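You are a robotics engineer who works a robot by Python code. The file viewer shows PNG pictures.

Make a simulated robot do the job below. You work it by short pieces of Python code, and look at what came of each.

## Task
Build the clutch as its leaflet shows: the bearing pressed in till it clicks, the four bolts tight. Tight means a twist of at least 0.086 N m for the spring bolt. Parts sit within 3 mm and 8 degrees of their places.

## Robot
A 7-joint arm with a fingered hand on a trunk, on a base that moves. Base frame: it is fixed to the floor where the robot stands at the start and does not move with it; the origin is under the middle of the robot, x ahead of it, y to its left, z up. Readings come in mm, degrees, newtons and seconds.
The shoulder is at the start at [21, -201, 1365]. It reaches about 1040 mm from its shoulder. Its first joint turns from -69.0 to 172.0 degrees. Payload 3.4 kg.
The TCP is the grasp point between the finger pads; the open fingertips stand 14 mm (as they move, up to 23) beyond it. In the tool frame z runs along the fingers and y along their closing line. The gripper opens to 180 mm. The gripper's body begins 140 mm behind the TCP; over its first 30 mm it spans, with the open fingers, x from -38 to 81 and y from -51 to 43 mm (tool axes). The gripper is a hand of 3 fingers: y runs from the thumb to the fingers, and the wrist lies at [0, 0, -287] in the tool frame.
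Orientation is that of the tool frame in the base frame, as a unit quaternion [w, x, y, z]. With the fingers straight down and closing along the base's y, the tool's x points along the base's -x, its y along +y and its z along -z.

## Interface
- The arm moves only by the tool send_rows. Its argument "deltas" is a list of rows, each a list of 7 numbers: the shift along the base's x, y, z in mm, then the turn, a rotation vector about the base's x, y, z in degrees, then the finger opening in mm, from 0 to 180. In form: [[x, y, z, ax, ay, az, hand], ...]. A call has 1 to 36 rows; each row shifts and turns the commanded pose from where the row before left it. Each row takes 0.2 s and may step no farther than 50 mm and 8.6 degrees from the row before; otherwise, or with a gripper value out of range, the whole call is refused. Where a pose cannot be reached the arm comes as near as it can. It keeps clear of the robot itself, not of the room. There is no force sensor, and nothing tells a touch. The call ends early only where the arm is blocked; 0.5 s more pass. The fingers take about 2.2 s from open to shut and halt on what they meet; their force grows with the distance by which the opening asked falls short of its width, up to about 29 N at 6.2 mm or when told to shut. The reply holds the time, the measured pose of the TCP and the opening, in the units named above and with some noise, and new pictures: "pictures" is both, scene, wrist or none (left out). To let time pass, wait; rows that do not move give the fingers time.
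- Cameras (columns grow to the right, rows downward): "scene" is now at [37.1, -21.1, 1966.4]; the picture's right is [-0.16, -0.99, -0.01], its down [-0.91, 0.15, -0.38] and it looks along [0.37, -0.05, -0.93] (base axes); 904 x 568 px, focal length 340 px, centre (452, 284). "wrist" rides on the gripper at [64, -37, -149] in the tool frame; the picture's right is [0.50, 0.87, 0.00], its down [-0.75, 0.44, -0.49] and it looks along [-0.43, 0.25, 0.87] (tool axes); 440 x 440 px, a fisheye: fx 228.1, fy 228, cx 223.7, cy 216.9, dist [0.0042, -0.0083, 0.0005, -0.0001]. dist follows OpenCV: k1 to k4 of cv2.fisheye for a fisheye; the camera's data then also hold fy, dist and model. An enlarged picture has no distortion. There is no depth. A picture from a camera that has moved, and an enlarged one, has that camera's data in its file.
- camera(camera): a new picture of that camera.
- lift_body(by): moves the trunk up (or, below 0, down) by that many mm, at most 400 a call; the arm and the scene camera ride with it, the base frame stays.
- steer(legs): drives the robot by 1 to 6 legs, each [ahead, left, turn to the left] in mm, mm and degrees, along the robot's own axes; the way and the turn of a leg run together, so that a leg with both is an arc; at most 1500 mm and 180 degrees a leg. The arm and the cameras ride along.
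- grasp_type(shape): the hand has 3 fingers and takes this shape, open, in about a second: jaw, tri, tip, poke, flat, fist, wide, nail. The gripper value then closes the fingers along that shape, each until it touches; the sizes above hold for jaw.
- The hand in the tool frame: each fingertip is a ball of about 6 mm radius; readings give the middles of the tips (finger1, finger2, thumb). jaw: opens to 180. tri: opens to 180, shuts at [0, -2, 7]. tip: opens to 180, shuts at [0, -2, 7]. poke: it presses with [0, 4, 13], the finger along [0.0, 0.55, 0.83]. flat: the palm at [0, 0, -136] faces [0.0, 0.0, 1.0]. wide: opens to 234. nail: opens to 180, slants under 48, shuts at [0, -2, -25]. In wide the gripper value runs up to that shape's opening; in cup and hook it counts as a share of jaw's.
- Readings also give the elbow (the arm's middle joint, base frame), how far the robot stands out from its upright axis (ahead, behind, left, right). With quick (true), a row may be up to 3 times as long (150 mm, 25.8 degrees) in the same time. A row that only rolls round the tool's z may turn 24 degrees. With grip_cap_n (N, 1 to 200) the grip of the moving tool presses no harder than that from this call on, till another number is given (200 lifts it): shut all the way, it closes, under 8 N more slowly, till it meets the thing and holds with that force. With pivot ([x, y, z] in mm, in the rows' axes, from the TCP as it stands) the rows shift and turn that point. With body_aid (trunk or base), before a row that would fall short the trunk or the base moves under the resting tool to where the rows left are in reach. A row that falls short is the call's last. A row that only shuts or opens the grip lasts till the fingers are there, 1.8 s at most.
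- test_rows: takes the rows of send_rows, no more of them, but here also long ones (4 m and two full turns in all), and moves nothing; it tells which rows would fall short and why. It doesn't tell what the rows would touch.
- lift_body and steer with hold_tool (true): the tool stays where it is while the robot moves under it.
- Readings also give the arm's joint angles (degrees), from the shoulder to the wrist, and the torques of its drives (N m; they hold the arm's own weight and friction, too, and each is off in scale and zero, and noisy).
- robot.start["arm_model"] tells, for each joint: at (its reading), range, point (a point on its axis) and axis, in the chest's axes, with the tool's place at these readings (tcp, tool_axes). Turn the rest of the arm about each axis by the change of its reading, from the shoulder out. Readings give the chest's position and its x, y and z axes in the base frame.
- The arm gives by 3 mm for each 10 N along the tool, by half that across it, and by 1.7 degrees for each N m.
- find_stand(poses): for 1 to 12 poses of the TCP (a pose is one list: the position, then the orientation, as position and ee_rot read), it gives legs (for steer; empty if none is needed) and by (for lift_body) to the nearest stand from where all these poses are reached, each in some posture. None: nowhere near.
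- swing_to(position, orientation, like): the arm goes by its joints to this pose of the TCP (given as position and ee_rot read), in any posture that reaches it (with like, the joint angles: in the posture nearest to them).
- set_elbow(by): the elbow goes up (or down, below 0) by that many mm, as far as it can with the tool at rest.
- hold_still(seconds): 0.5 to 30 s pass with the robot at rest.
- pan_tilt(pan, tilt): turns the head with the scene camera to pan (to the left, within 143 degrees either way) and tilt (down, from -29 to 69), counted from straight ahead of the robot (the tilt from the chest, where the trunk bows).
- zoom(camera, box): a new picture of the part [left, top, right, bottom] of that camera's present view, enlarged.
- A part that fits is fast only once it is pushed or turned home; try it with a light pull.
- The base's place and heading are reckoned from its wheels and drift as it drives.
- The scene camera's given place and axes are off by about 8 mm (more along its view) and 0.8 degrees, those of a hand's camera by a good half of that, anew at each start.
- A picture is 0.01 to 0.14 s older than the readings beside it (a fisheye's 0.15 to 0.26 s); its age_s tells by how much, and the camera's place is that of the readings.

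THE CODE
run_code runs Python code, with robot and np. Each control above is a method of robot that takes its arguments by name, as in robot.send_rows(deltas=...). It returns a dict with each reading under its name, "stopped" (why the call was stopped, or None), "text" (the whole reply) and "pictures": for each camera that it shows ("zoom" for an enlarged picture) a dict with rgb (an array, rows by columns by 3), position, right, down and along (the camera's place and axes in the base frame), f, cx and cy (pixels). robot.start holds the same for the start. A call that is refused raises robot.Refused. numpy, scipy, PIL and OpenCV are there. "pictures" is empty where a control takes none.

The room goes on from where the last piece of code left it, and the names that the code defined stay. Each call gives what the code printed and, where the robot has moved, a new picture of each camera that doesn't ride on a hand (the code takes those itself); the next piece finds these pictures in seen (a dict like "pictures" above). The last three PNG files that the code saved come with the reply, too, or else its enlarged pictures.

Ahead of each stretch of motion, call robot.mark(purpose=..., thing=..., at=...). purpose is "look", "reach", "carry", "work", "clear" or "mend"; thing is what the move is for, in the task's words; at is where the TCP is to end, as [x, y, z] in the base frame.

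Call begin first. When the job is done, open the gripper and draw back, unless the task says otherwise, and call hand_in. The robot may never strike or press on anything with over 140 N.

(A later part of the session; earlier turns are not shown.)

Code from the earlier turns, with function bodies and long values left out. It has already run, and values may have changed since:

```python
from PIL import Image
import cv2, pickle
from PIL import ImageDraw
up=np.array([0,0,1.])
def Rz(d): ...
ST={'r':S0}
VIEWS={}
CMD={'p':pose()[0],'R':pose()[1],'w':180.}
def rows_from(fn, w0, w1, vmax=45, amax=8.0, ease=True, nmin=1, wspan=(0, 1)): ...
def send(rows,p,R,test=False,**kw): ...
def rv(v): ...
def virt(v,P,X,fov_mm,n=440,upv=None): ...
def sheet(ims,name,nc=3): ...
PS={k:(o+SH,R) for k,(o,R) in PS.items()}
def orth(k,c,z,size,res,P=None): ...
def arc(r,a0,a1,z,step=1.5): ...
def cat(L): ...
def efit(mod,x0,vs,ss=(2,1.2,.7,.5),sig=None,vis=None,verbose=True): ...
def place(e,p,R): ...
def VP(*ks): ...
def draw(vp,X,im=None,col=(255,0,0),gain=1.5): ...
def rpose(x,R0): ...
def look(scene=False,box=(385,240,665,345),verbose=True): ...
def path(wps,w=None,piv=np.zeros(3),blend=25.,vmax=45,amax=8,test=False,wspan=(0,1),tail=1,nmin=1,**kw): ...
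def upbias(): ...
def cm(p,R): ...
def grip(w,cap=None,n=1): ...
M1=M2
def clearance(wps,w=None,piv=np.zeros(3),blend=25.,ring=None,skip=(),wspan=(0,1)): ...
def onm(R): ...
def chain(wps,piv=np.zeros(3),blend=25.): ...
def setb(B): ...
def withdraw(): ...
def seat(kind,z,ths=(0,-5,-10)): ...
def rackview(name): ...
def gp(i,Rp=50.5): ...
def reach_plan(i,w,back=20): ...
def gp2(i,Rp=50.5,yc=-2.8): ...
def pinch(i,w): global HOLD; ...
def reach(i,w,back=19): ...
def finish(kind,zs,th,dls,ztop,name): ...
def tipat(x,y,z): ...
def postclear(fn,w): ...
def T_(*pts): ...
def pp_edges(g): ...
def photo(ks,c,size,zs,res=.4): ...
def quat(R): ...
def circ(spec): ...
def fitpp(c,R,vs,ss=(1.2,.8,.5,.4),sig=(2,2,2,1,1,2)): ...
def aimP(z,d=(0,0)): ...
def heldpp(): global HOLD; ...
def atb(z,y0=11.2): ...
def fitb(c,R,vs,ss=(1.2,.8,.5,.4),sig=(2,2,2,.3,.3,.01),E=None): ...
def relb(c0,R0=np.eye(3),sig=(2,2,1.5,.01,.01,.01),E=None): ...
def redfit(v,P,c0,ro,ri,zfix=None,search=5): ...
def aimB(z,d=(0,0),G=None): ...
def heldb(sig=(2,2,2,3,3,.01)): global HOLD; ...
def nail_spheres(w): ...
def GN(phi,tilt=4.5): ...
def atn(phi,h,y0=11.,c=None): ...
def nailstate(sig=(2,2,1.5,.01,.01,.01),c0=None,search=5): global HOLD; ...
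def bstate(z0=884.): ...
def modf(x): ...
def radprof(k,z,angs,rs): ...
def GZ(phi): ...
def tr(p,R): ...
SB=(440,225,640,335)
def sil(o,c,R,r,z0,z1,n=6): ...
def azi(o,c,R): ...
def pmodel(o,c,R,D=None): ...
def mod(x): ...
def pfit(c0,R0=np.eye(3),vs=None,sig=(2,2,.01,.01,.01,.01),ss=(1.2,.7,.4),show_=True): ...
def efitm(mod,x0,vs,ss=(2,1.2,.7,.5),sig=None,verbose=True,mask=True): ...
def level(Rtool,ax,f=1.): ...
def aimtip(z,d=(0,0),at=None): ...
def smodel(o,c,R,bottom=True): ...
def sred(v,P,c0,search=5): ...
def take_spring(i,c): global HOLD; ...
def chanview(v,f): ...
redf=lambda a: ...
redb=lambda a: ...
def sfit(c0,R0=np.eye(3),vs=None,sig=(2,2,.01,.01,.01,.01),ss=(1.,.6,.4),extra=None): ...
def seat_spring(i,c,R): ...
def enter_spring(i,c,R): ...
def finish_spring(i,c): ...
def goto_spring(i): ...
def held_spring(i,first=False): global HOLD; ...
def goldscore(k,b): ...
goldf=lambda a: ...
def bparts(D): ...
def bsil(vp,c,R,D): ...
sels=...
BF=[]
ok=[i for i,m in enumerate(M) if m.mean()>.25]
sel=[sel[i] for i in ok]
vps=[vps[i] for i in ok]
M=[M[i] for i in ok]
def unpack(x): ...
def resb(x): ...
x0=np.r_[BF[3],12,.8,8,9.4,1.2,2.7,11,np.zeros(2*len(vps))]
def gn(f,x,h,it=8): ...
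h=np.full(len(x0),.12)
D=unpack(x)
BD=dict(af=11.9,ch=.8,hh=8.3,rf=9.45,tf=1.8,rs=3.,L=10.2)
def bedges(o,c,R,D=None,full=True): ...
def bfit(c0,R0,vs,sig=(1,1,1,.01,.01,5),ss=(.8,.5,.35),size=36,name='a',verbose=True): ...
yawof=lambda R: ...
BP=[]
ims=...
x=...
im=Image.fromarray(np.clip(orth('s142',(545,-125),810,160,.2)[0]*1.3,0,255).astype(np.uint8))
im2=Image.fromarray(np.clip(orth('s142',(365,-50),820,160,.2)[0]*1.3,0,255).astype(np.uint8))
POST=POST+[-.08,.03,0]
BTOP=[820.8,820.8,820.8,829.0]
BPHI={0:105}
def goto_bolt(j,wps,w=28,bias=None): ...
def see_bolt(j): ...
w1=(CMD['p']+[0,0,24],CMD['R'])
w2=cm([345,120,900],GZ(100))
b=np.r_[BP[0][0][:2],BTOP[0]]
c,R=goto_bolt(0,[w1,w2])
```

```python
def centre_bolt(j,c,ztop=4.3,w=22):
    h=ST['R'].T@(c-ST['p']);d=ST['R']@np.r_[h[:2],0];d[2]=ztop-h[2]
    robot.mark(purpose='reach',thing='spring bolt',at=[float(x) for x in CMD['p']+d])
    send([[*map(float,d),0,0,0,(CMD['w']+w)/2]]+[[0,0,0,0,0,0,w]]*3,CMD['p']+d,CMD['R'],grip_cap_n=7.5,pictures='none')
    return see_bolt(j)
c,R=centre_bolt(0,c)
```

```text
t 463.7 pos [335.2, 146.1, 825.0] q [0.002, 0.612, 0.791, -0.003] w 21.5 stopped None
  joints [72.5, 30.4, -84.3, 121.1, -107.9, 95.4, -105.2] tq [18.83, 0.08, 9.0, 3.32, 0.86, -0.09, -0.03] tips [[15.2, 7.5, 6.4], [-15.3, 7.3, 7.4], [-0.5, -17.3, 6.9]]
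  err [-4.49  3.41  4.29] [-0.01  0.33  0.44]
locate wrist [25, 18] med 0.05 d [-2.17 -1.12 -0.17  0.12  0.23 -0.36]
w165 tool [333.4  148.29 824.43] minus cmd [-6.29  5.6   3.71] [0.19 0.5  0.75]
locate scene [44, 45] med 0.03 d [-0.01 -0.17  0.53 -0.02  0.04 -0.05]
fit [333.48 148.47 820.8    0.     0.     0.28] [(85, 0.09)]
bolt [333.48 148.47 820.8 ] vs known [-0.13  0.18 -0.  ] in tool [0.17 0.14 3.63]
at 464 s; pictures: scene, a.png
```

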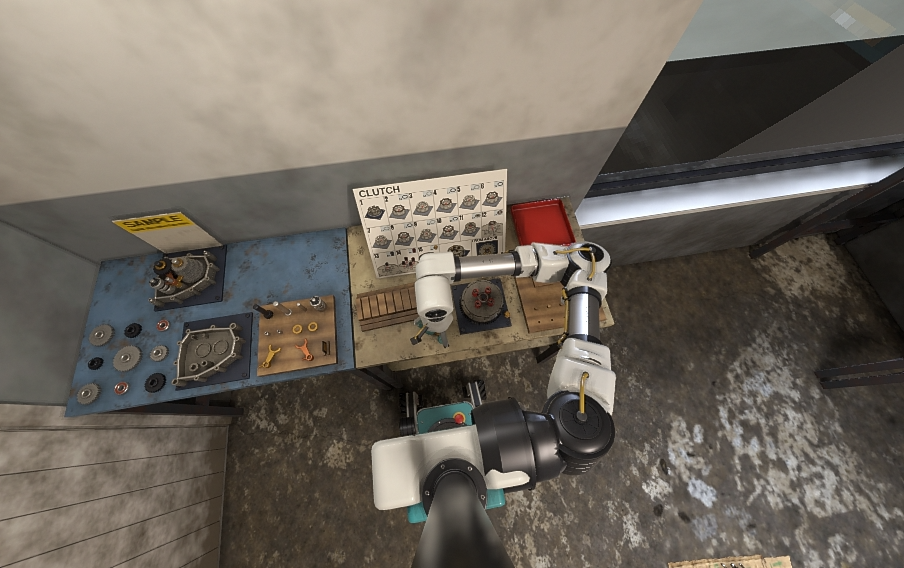

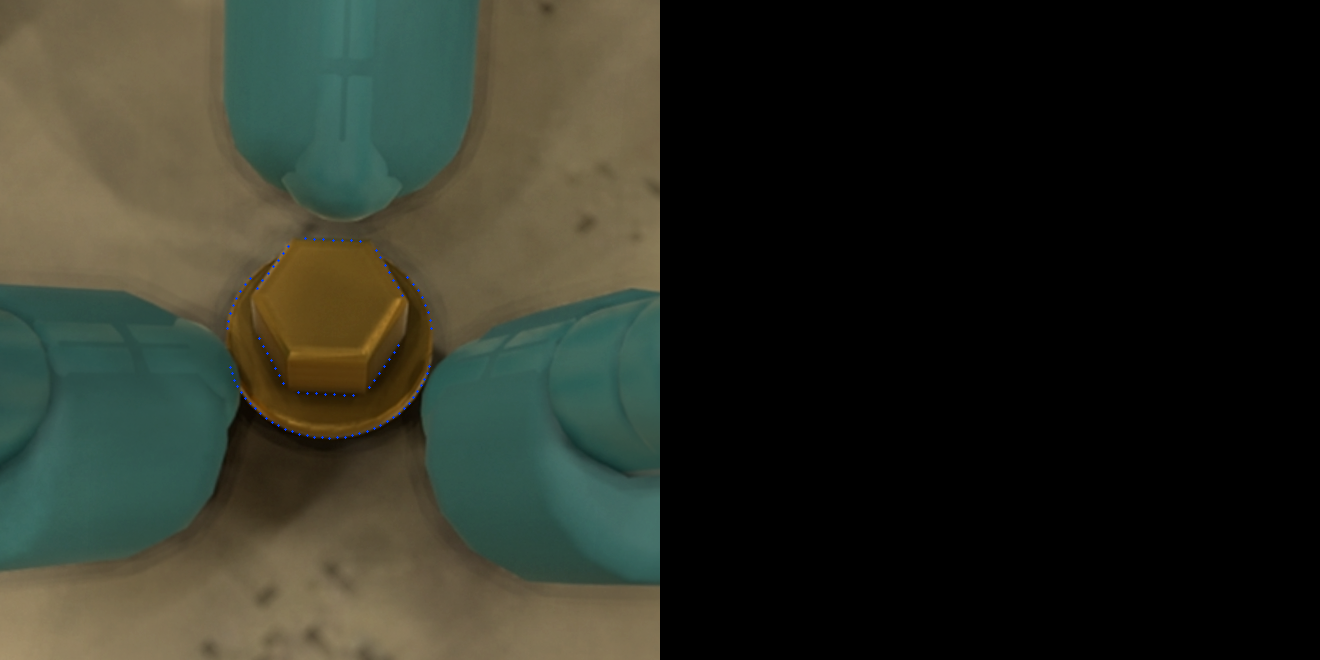

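```python
r=grip(0,7.5)
look(False)
c,R,_=bfit(c,R,VP(ST['k']),sig=(1.5,1.5,.7,5,5,5),ss=(1.5,1,.6,.35),size=50);print('in tool',ST['R'].T@(c-ST['p']),'tilt',np.degrees(R[:2,2]),yawof(R))
```

```text
t 465.1 pos [335.3, 146.2, 825.4] q [0.002, 0.612, 0.791, -0.003] w 11.1 stopped None
  joints [72.5, 30.4, -84.2, 121.1, -107.8, 95.4, -105.2] tq [18.31, 1.11, 8.58, 3.12, 0.9, -0.04, -0.03] tips [[7.9, 5.3, 6.8], [-8.8, 4.3, 6.7], [-0.4, -10.5, 6.0]]
  err [-4.39  3.51  4.69] [-0.01  0.33  0.44]
locate wrist [24, 17] med 0.04 d [-2.06 -1.11 -0.25  0.13  0.21 -0.38]
w166 tool [333.44 148.4  824.88] minus cmd [-6.25  5.71  4.17] [0.2  0.51 0.76]
fit [333.88 147.85 820.99   0.95   2.13   0.02] [(33, 0.06)]
in tool [-0.63  0.3   3.9 ] tilt [ 2.3  -0.36] 15.086672956584389
at 465 s; pictures: scene, a.png
```

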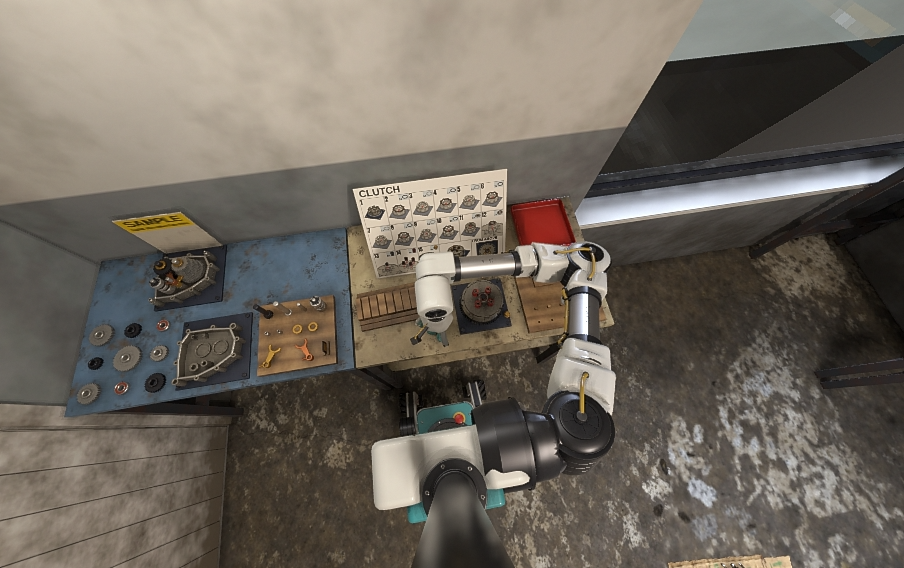

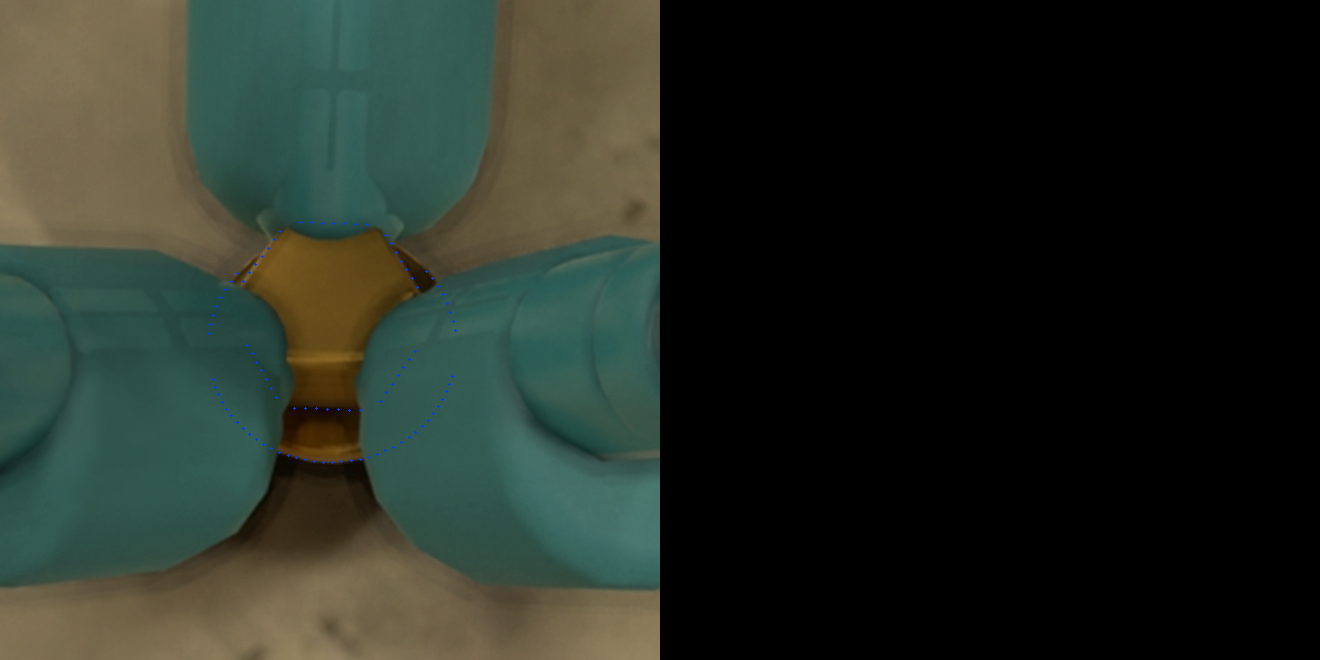

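```python
HOLD=(ST['R'].T@(c-ST['p']),ST['R'].T@R);TIP=ST['R'].T@(np.array([333.48,148.47,799.8])-ST['p']);print(TIP,HOLD[0]-21*HOLD[1][:,2]);KG=ST['k']
G=GZ(105);q=POST[1]
w1=(CMD['p']+[0,0,45],CMD['R']);setb(dict(p=np.array([-5.6,4.8,3.8]),r=np.array([.4,.35,.8])))
w2=cm([358,85,922],G);w3=cm(q+[-1,4,923],G);w4=cm(q+[0,0,890.5]-G@TIP,G)
robot.mark(purpose='carry',thing='spring bolt',at=[float(x) for x in w4[0]])
path([w1,w2,w3,w4],blend=10,vmax=28,tail=3,pictures='none')
look(True,box=SB);upbias();vs=VP(ST['k'],ST['ks'])
c,R,ims=bfit(ST['p']+ST['R']@HOLD[0],ST['R']@HOLD[1],vs,sig=(1.5,1.5,.7,4,4,5),ss=(1.2,.8,.5,.35),size=50);print('in tool',ST['R'].T@(c-ST['p']),'tilt',np.degrees(R[:2,2]),yawof(R),'top',c-q,'tip',c-21*R[:,2]-q,'tip0',ST['p']+ST['R']@TIP-q)
```

```text
[ 0.12  0.17 25.08] [-0.24 -0.39 24.88]
t 467.4 pos [382.3, 23.4, 915.0] q [0.001, 0.612, 0.791, -0.003] w 11.2 stopped None
  joints [79.0, 50.6, -74.6, 123.3, -95.3, 99.0, -123.1] tq [17.9, 1.67, 9.03, 1.75, 0.79, 0.0, 0.0] tips [[7.9, 5.3, 6.8], [-8.8, 4.3, 6.7], [-0.4, -10.5, 6.0]]
  err [-3.95  3.04  3.22] [0.06 0.47 0.34]
locate wrist [50, 41] med 0.04 d [-0.84 -0.89 -0.01  0.17  0.24 -0.38]
w167 tool [381.27  25.42 915.99] minus cmd [-4.98  5.06  4.21] [0.24 0.62 0.67]
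locate scene [67, 26] med 0.03 d [-0.6  -0.28  0.57 -0.02  0.08 -0.04]
fit [381.9   25.01 912.19   0.02   1.88   0.73] [(30, 0.08), (29, 0.12)]
in tool [-0.56  0.53  3.79] tilt [4.18 0.07] 15.870183626662813 top [  1.12  -0.31 912.19] tip [ -0.41  -0.33 891.25] tip0 [  0.5    0.2  890.91]
at 467 s; pictures: scene, a.png
```

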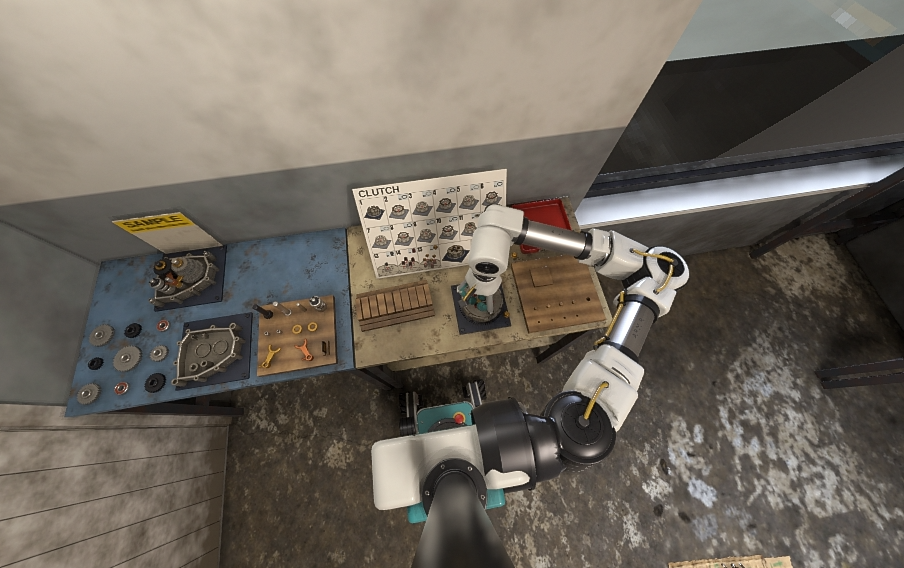

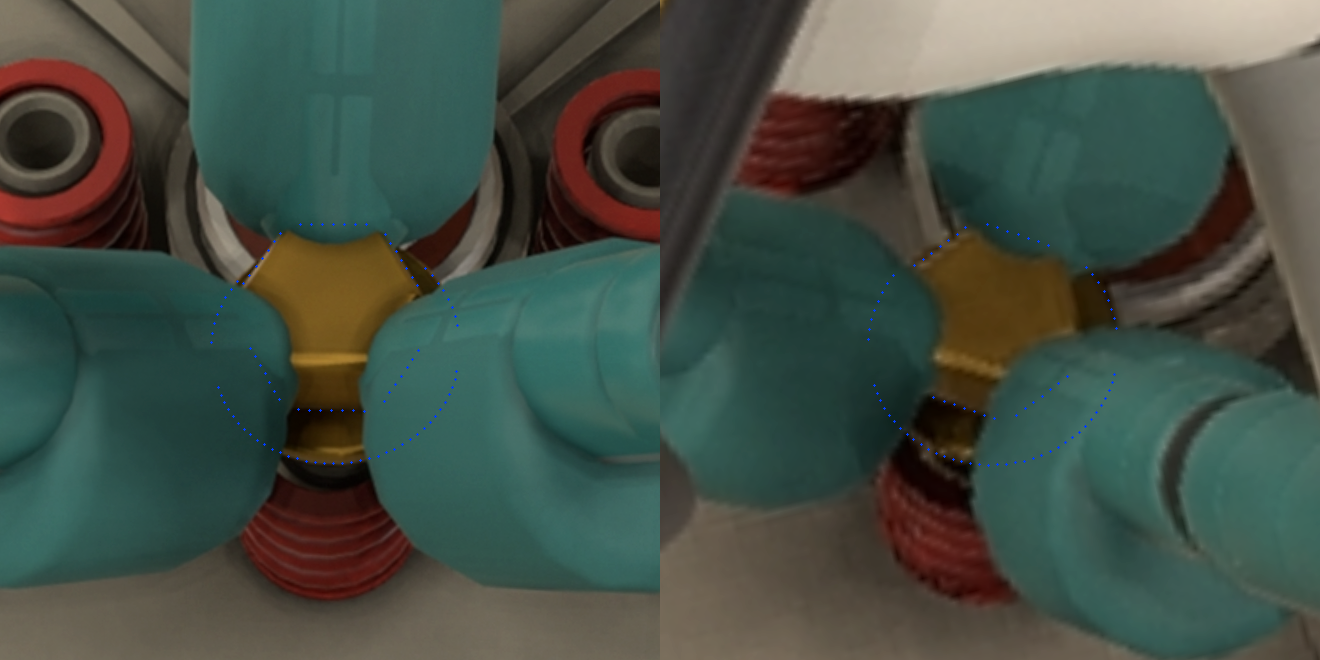

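```python
def toolview(k,size=26,n=520,ctr=(0,0,9)):
    P=(M1[0],M1[1]);return virt(VIEWS[k],P,np.array(ctr,float),size,n,[0,0,-1])
A=[toolview(k) for k in ('w165',KG,ST['k'])]
ims=[Image.fromarray(np.clip(a['rgb']*1.7,0,255).astype(np.uint8)) for a in A]
for im in ims:
    d=ImageDraw.Draw(im)
    for t in range(20,520,40): 
        for u in range(20,520,40): d.point([(t,u),(t+1,u),(t,u+1),(t+1,u+1)],fill=(255,255,255))
g=[cv2.GaussianBlur(a['rgb'][...,0].astype(np.float32),(0,0),1) for a in A];g=[x/np.percentile(x[150:250,230:290],50)*140 for x in g]
ims.append(Image.fromarray(np.clip(np.stack([g[1],g[2],g[2]],-1),0,255).astype(np.uint8)))
sheet(ims,'a',2)
```

```text
at 467 s; pictures: a.png
```

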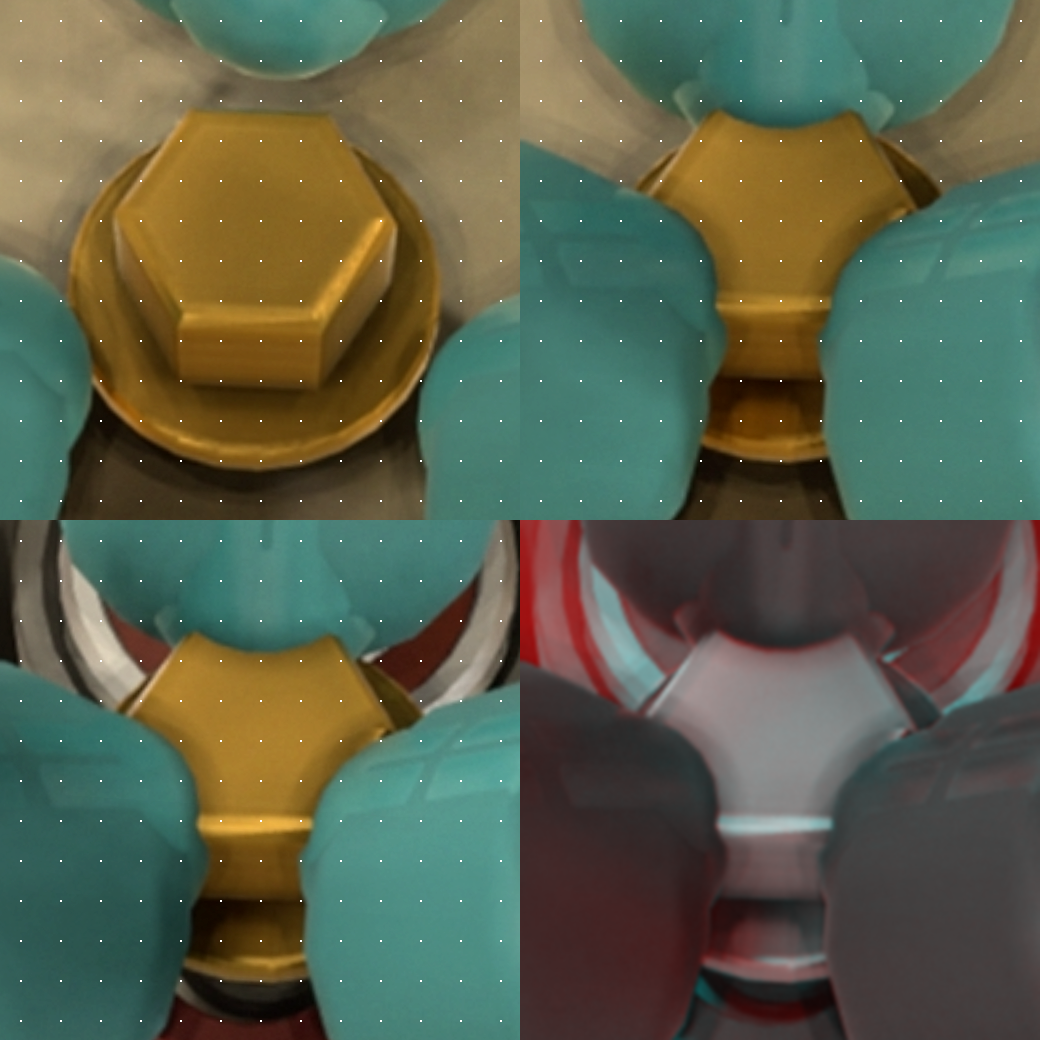

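```python
TOPT=np.array([-.6,.4,3.85]);AX=(TOPT-TIP)/np.linalg.norm(TOPT-TIP)
G=level(ST['R'],ST['R']@AX,.7)
t=cm(q+[0,0,888.]-G@TIP,G)
robot.mark(purpose='carry',thing='spring bolt',at=[float(x) for x in t[0]])
path([t],piv=TIP,vmax=2,amax=1,tail=3,pictures='none')
def boltlook(q,scene=True):
    look(scene,box=SB);print('tip vs post',ST['p']+ST['R']@TIP-q,'top',ST['p']+ST['R']@TOPT-q,'tool tilt',np.degrees(-ST['R'][:2,2]))
    A=[toolview(k) for k in (KG,ST['k'])];ims=[Image.fromarray(np.clip(a['rgb']*1.7,0,255).astype(np.uint8)) for a in A]
    g=[cv2.GaussianBlur(a['rgb'][...,0].astype(np.float32),(0,0),1) for a in A];g=[x/np.percentile(x[150:250,230:290],50)*140 for x in g]
    ims[0]=Image.fromarray(np.clip(np.stack([g[0],g[1],g[1]],-1),0,255).astype(np.uint8))
    if scene: ims.append(draw(virt(*VP(ST['ks'])[0],q+[0,0,893],50,520,up),np.zeros((0,3)),gain=1.6))
    sheet(ims,'a',3)
boltlook(q)
```

```text
t 468.9 pos [381.3, 24.4, 912.3] q [0.014, 0.612, 0.791, -0.003] w 9.1 stopped None
  joints [79.1, 50.1, -75.1, 124.3, -96.8, 99.4, -121.8] tq [17.33, 2.17, 8.89, 1.2, 0.92, 0.09, -0.07] tips [[7.9, 5.3, 6.8], [-8.8, 4.3, 6.7], [0.4, -10.3, 6.8]]
  err [-4.03  3.76  3.43] [0.24 0.24 0.35]
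locate wrist [49, 43] med 0.03 d [-1.04  0.16 -1.46  0.11  0.12 -0.4 ]
w168 tool [380.04  25.27 912.51] minus cmd [-5.29  4.63  3.64] [0.28 0.41 0.67]
locate scene [66, 26] med 0.03 d [-0.78 -0.1   0.54 -0.01  0.08 -0.05]
tip vs post [ -0.22  -0.42 887.44] top [ -0.14  -0.6  908.68] tool tilt [-0.9   1.21]
at 469 s; pictures: scene, a.png
```

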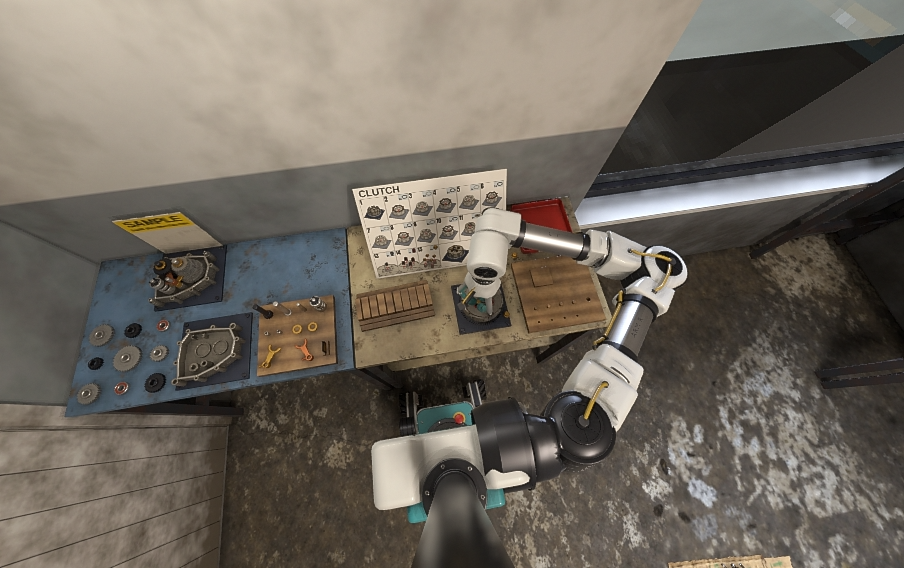

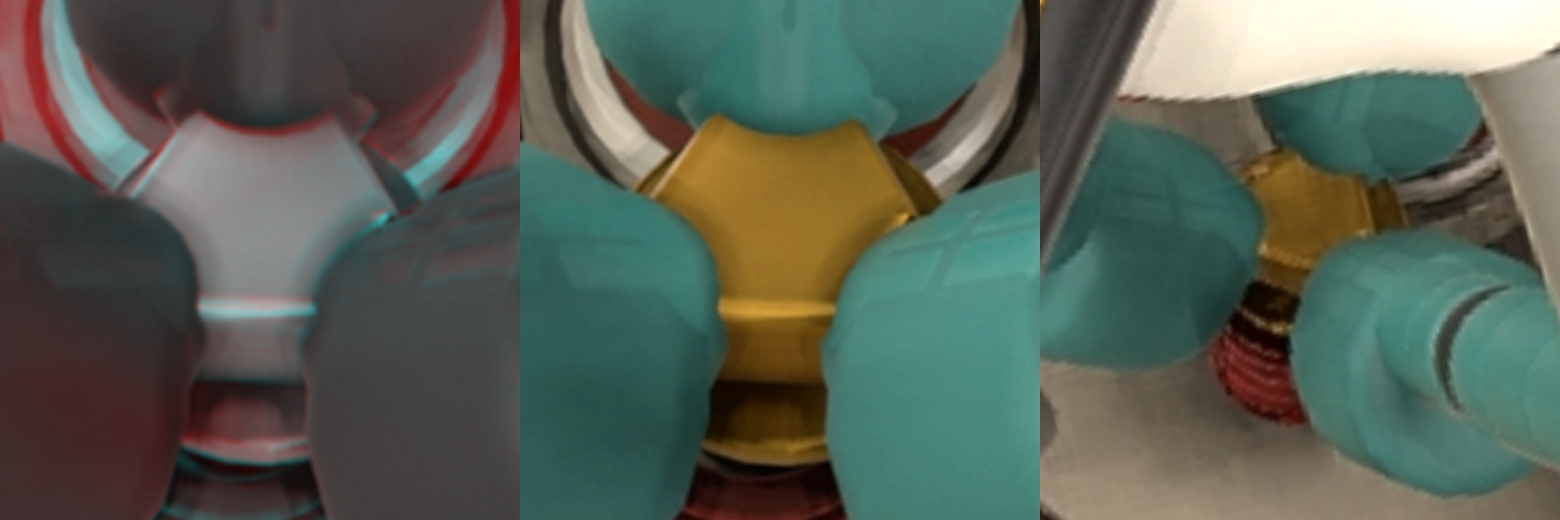

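```python
d=np.array([.15,.25,-4.2])
robot.mark(purpose='carry',thing='spring bolt',at=[float(x) for x in CMD['p']+d])
send([[.15,.25,-.6,0,0,0,0],[0,0,-1.8,0,0,0,0],[0,0,-1.8,0,0,0,0]]+[[0,0,0,0,0,0,0]]*3,CMD['p']+d,CMD['R'],pictures='none')
boltlook(q)
```

```text
t 470.4 pos [379.9, 24.0, 909.4] q [0.014, 0.612, 0.791, -0.003] w 9.0 stopped None
  joints [78.7, 50.0, -75.3, 124.4, -97.3, 99.1, -121.7] tq [17.52, 2.05, 8.66, 1.91, 1.19, 0.11, -0.04] tips [[7.9, 5.3, 6.8], [-8.8, 4.3, 6.7], [0.4, -10.3, 6.8]]
  err [-5.58  3.11  4.73] [0.24 0.24 0.35]
locate wrist [47, 41] med 0.03 d [-2.12 -0.9  -0.53  0.09  0.22 -0.34]
w169 tool [379.91  25.95 908.75] minus cmd [-5.57  5.06  4.08] [0.3  0.42 0.65]
locate scene [66, 25] med 0.03 d [-0.66 -0.17  0.56 -0.02  0.08 -0.05]
tip vs post [ -0.35   0.27 883.67] top [ -0.27   0.08 904.92] tool tilt [-0.89  1.19]
at 470 s; pictures: scene, a.png
```

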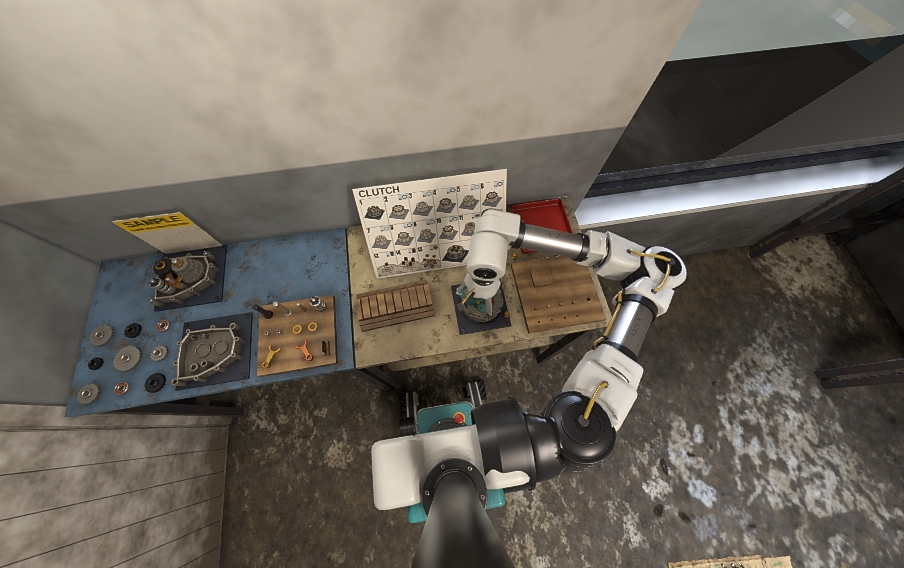

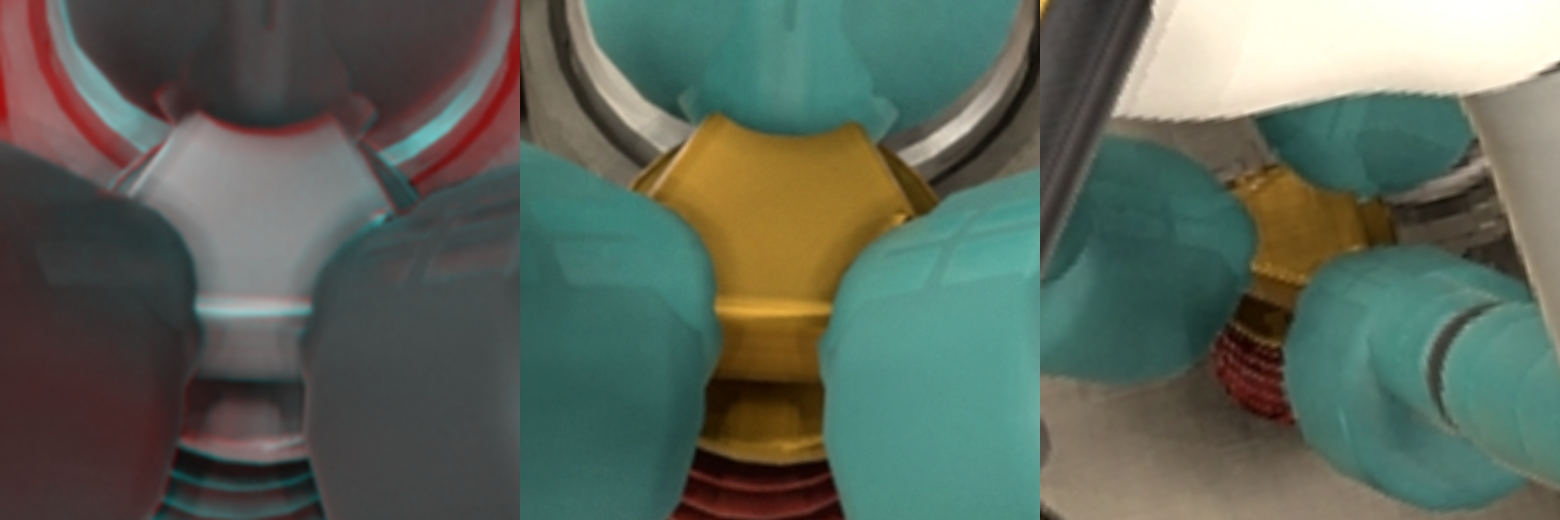

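```python
upbias();G=level(ST['R'],-ST['R'][:,2],1.)
t=cm(q+[0,0,904.5],G)
robot.mark(purpose='carry',thing='spring bolt',at=[float(x) for x in t[0]])
path([t],vmax=1.6,amax=1,tail=3,pictures='none')
boltlook(q);print('z off',ST['p'][2]-CMD['p'][2])
```

```text
t 471.9 pos [382.2, 24.0, 907.4] q [0.004, 0.612, 0.791, -0.001] w 10.5 stopped None
  joints [78.2, 50.7, -75.1, 123.6, -96.7, 98.2, -123.2] tq [14.28, 3.23, 6.57, 1.61, 0.37, 0.22, -0.01] tips [[8.7, 4.1, 7.5], [-8.4, 5.2, 5.7], [0.4, -10.3, 6.8]]
  err [-4.15  3.75  6.98] [-0.07  0.13  0.35]
locate wrist [49, 40] med 0.03 d [-1.07  0.18 -1.26  0.06  0.16 -0.41]
w170 tool [380.98  25.8  907.26] minus cmd [-5.37  5.55  6.84] [-0.03  0.24  0.78]
locate scene [65, 27] med 0.03 d [-0.49 -0.21  0.53 -0.02  0.07 -0.04]
tip vs post [  0.41   0.5  882.17] top [  0.75  -0.01 903.41] tool tilt [-0.19  0.33]
z off 6.835041471798036
at 472 s; pictures: scene, a.png
```

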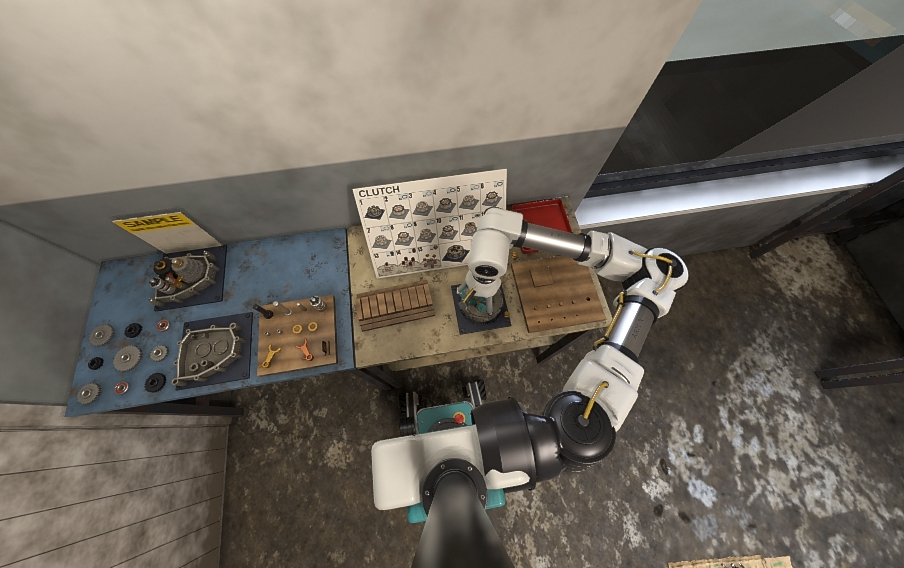

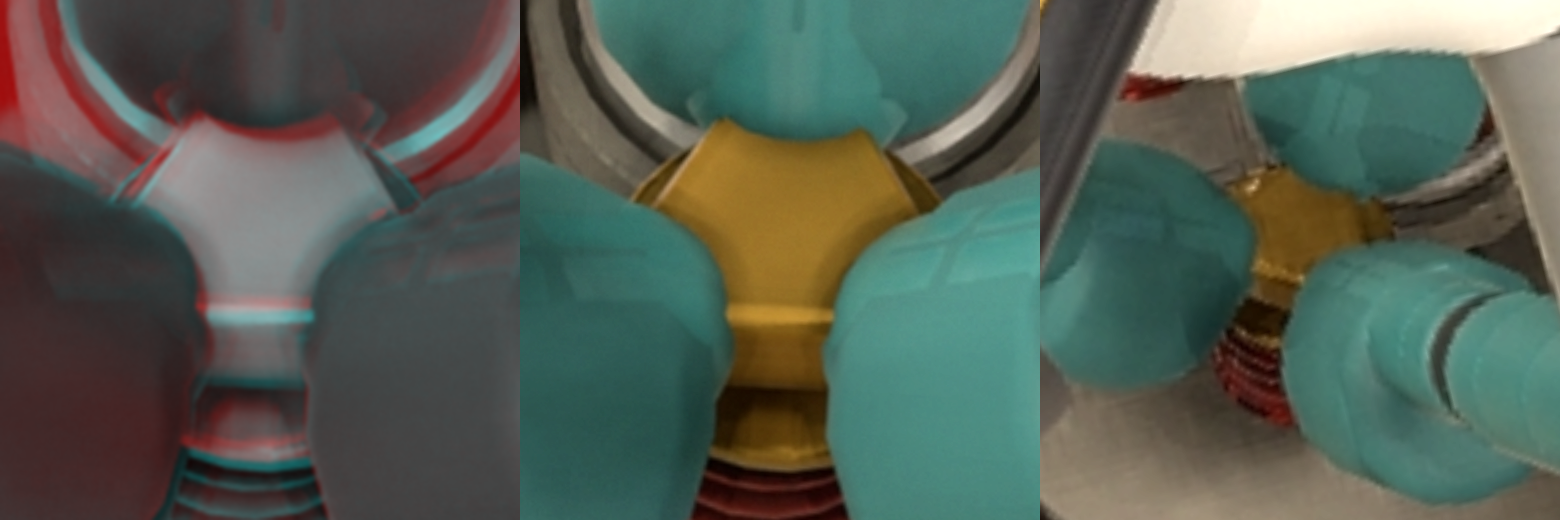

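```python
def roll(deg,dz=0,dxy=(0,0),w=None,step=24,tail=2,pre=(),test=False,**kw):
    """roll about the tool's own z (positive = clockwise from above)"""
    w=CMD['w'] if w is None else w;ax=CMD['R'][:,2];T=abs(deg)/step
    n=int(np.ceil(T+1)) if T>1.5 else int(np.ceil(T));wt=np.ones(n)
    if T>1.5: wt[0]=wt[-1]=.5
    wt/=wt.sum();d=np.array([dxy[0],dxy[1],dz],float)
    rows=[list(r) for r in pre]+[[*map(float,d*f),*map(float,ax*deg*f),w] for f in wt]+[[0,0,0,0,0,0,w]]*tail
    p=CMD['p']+d+sum((np.array(r[:3],float) for r in pre),np.zeros(3))
    return send(rows,p,onm(rv(ax*deg)@CMD['R']),test,**kw)
def hexstate(q,z0,yaw0,scene=True,zs=1.5,ys=8,size=50):
    """bolt on the post's axis: only height and yaw are free"""
    look(scene,box=SB);vs=VP(ST['k'],ST['ks']) if scene else VP(ST['k'])
    c,R,_=bfit(q+[0,0,z0],Rz(yaw0),vs,sig=(.15,.15,zs,.3,.3,ys),ss=(1.2,.8,.5,.35),size=size)
    print('bolt top',c-q,'yaw',yawof(R),'| tool',ST['p']-q,'yaw',yawof(ST['R']),'bias',ST['p']-CMD['p'],'tilt',np.degrees(-ST['R'][:2,2]));return c[2],yawof(R)
robot.mark(purpose='work',thing='spring bolt',at=[float(x) for x in CMD['p']])
roll(108,dxy=(-.2,-.4),step=23,test=True)
roll(108,dxy=(-.2,-.4),step=23,tail=3,pictures='none')
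z,yw=hexstate(q,903,15-108)
```

```text
8 every row is in reach
fingertips at the last pose, as now bent (base frame): [[391.0, 18.0, 897.0], [373.0, 18.0, 898.0], [383.0, 33.0, 897.0]]
t 473.8 pos [382.1, 23.8, 906.2] q [-0.001, 1.0, -0.03, 0.005] w 10.5 stopped None
  joints [74.5, 50.6, -71.0, 123.9, -98.1, 100.1, -15.9] tq [14.4, 4.02, 6.89, 1.78, 0.48, 0.28, -0.02] tips [[8.7, 4.1, 7.5], [-8.4, 5.2, 5.7], [0.4, -10.3, 6.8]]
  err [-4.05  3.95  5.78] [ 0.4  -0.16  0.37]
locate wrist [53, 1] med 0.03 d [-0.54  0.05 -0.31 -0.04  0.41 -0.84]
w171 tool [381.04  25.06 906.96] minus cmd [-5.11  5.21  6.54] [ 0.26 -0.05  1.48]
locate scene [63, 24] med 0.04 d [-0.56 -0.33  0.52 -0.02  0.08 -0.04]
fit [380.85  25.3  902.41   0.06   0.01   1.31] [(33, 0.15), (36, 0.09)]
bolt top [  0.06  -0.01 902.41] yaw -91.68989545281003 | tool [  0.26  -0.25 906.96] yaw -2.330232366684675 bias [-5.11  5.21  6.54] tilt [-0.48  0.03]
at 474 s; pictures: scene, a.png
```

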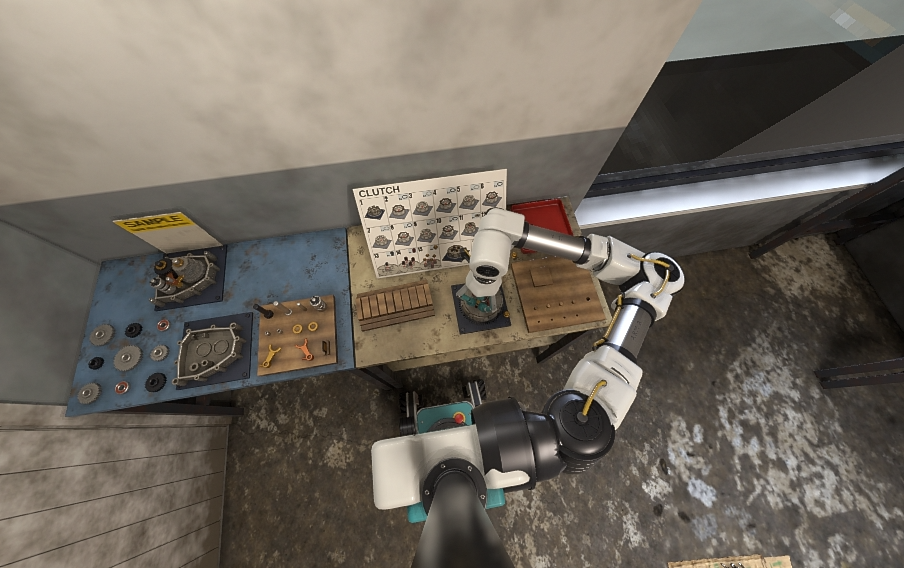

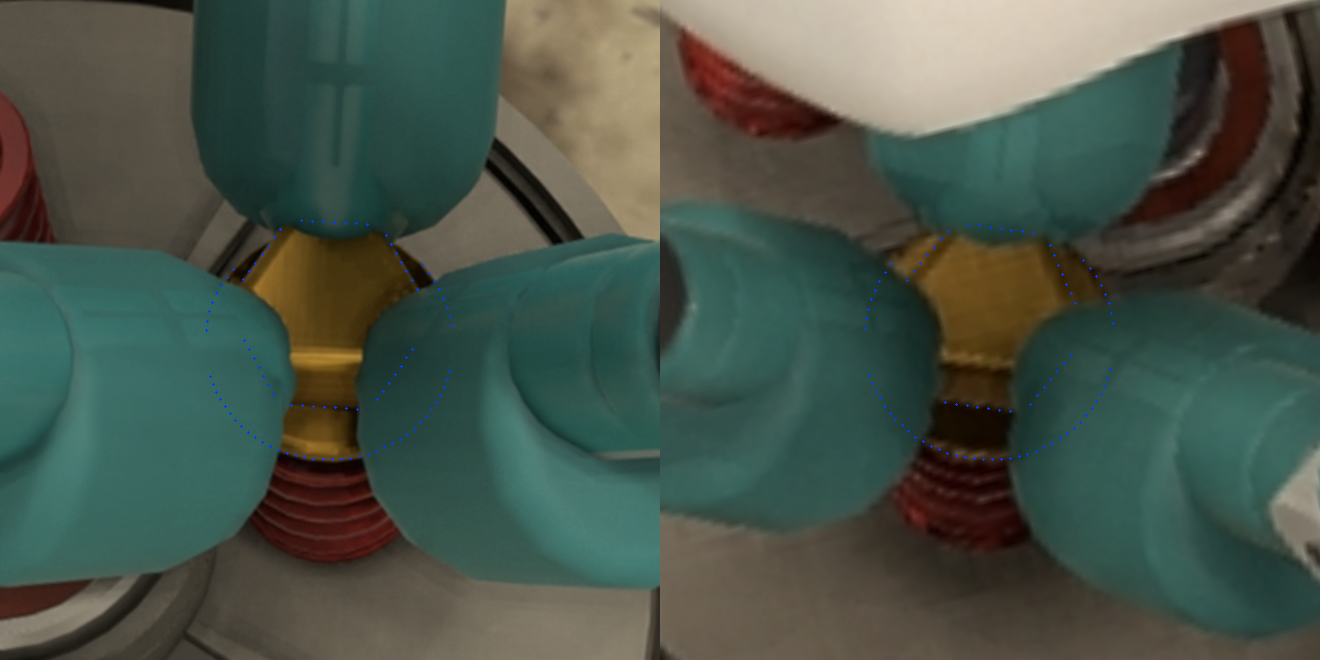

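```python
c_,R_,_=bfit(q+[0,0,903],Rz(15),VP('w170','s170'),sig=(.15,.15,1.5,.3,.3,8),ss=(1.2,.8,.5,.35),name=None);print('before',c_-q,yawof(R_))
roll(180,step=23,tail=3,pictures='none')
z,yw=hexstate(q,902,yw-180)
```

```text
fit [380.79  25.34 902.99   0.03  -0.02   2.7 ] [(32, 0.05), (27, 0.1)]
before [  0.     0.03 902.99] 17.703964897265276
t 476.3 pos [381.2, 22.7, 907.2] q [0.002, 0.03, 1.0, -0.003] w 10.5 stopped None
  joints [70.1, 49.0, -66.0, 123.5, -99.8, 103.8, 163.8] tq [15.26, 3.48, 7.42, 1.16, -0.18, -0.43, 0.02] tips [[8.3, 6.0, 7.1], [-8.4, 5.2, 5.7], [0.0, -10.0, 6.3]]
  err [-4.95  2.85  6.78] [-0.05  0.2   0.37]
locate wrist [50, 78] med 0.05 d [-0.9  -0.41 -1.15  0.08  0.44 -0.81]
w172 tool [380.28  25.18 906.56] minus cmd [-5.87  5.33  6.14] [-0.17  0.32  1.34]
locate scene [54, 26] med 0.03 d [-0.65 -0.69  0.51 -0.05  0.08 -0.04]
fit [380.79  25.24 902.48   0.03   0.03  -0.01] [(33, 0.1), (18, 0.06)]
bolt top [  0.01  -0.07 902.48] yaw 88.29819830156772 | tool [ -0.5   -0.13 906.56] yaw 177.53439657948337 bias [-5.87  5.33  6.14] tilt [-0.11  0.47]
at 476 s; pictures: scene, a.png
```

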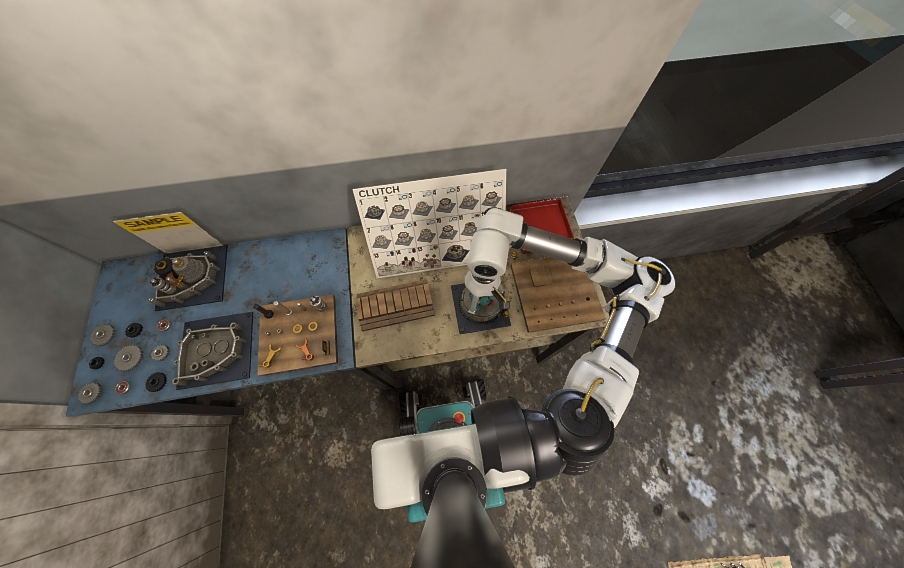

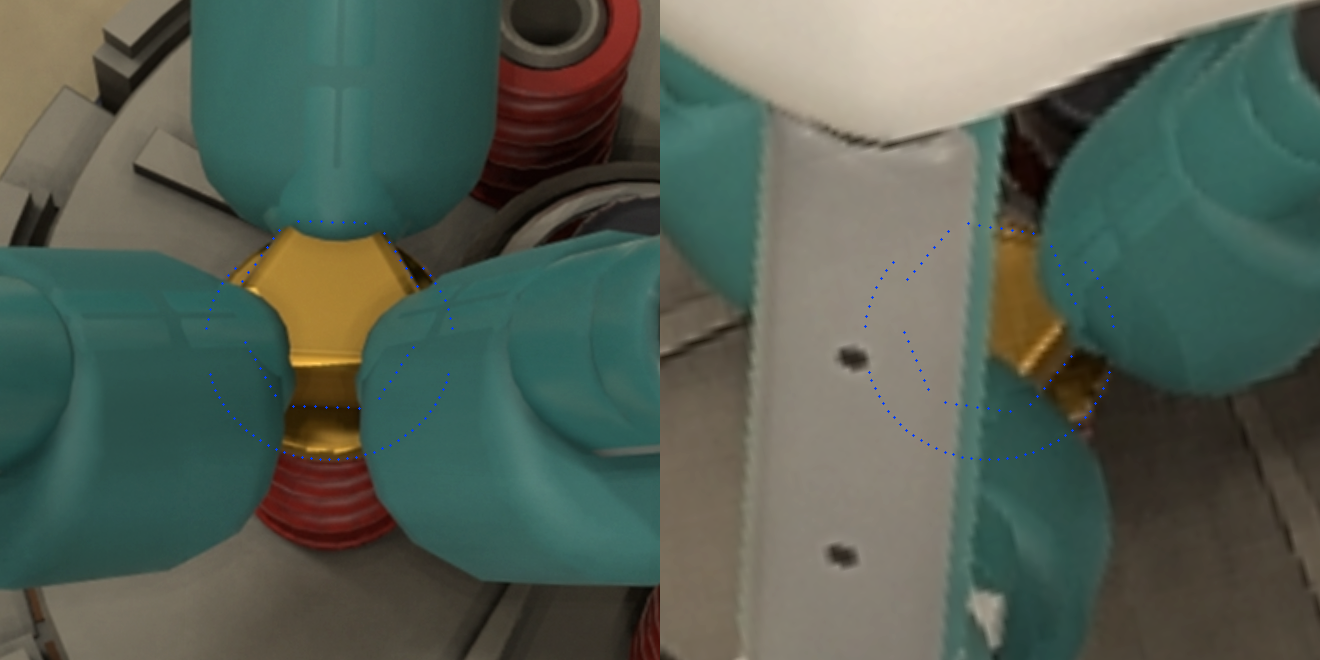

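```python
BFREE=np.array([-5.5,5.2,3.9])
def backstroke(q,ztop,deg=300,w=20,lift=2.):
    """ease off, open, roll back and come down to gripping height"""
    zg=ztop+4.3-BFREE[2];dz=max(zg-CMD['p'][2],0)
    dxy=q[:2]-BFREE[:2]-CMD['p'][:2];dxy=dxy if np.linalg.norm(dxy)>.5 else np.zeros(2)
    pre=([[0,0,float(dz),0,0,0,CMD['w']]] if dz>.4 else [])+[[0,0,0,0,0,0,w]]
    z1=CMD['p'][2]+(dz if dz>.4 else 0)
    ax=CMD['R'][:,2];n=int(np.ceil(deg/23+1));wt=np.ones(n);wt[0]=wt[-1]=.5;wt/=wt.sum()
    zz=np.zeros(n);zz[0]=lift*.7;zz[1]=lift*.3;zz[-2]=(zg-z1-lift)*.5;zz[-1]=(zg-z1-lift)*.5
    rows=pre+[[*map(float,dxy*f),float(a),*map(float,-ax*deg*f),w] for f,a in zip(wt,zz)]+[[0,0,0,0,0,0,w]]*3
    return send(rows,np.r_[CMD['p'][:2]+dxy,zg],onm(rv(-ax*deg)@CMD['R']),pictures='none')
robot.mark(purpose='work',thing='spring bolt',at=[float(x) for x in CMD['p']])
backstroke(q,902.3)
z,yw=hexstate(q,902.3,yw,scene=False,size=60)
```

```text
t 481.0 pos [382.0, 22.8, 905.7] q [0.002, 0.526, 0.85, 0.0] w 21.4 stopped None
  joints [79.3, 51.2, -77.0, 123.5, -96.4, 96.8, -135.4] tq [17.31, 2.03, 9.1, 1.45, 0.85, -0.05, -0.08] tips [[14.7, 7.8, 6.6], [-14.2, 7.8, 7.2], [0.0, -16.0, 6.8]]
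  err [-4.15  2.95  3.  ] [0.18 0.22 0.31]
locate wrist [46, 57] med 0.03 d [-0.48 -1.81 -0.48  0.05 -0.09 -0.09]
w173 tool [380.86  24.69 906.45] minus cmd [-5.29  4.84  3.75] [0.21 0.35 0.44]
fit [380.8   25.44 902.6   -0.01  -0.1   -1.44] [(83, 0.07)]
bolt top [  0.02   0.13 902.6 ] yaw 86.86261276399685 | tool [  0.08  -0.62 906.45] yaw 116.63120549911964 bias [-5.29  4.84  3.75] tilt [-0.07  0.09]
at 481 s; pictures: scene, a.png
```

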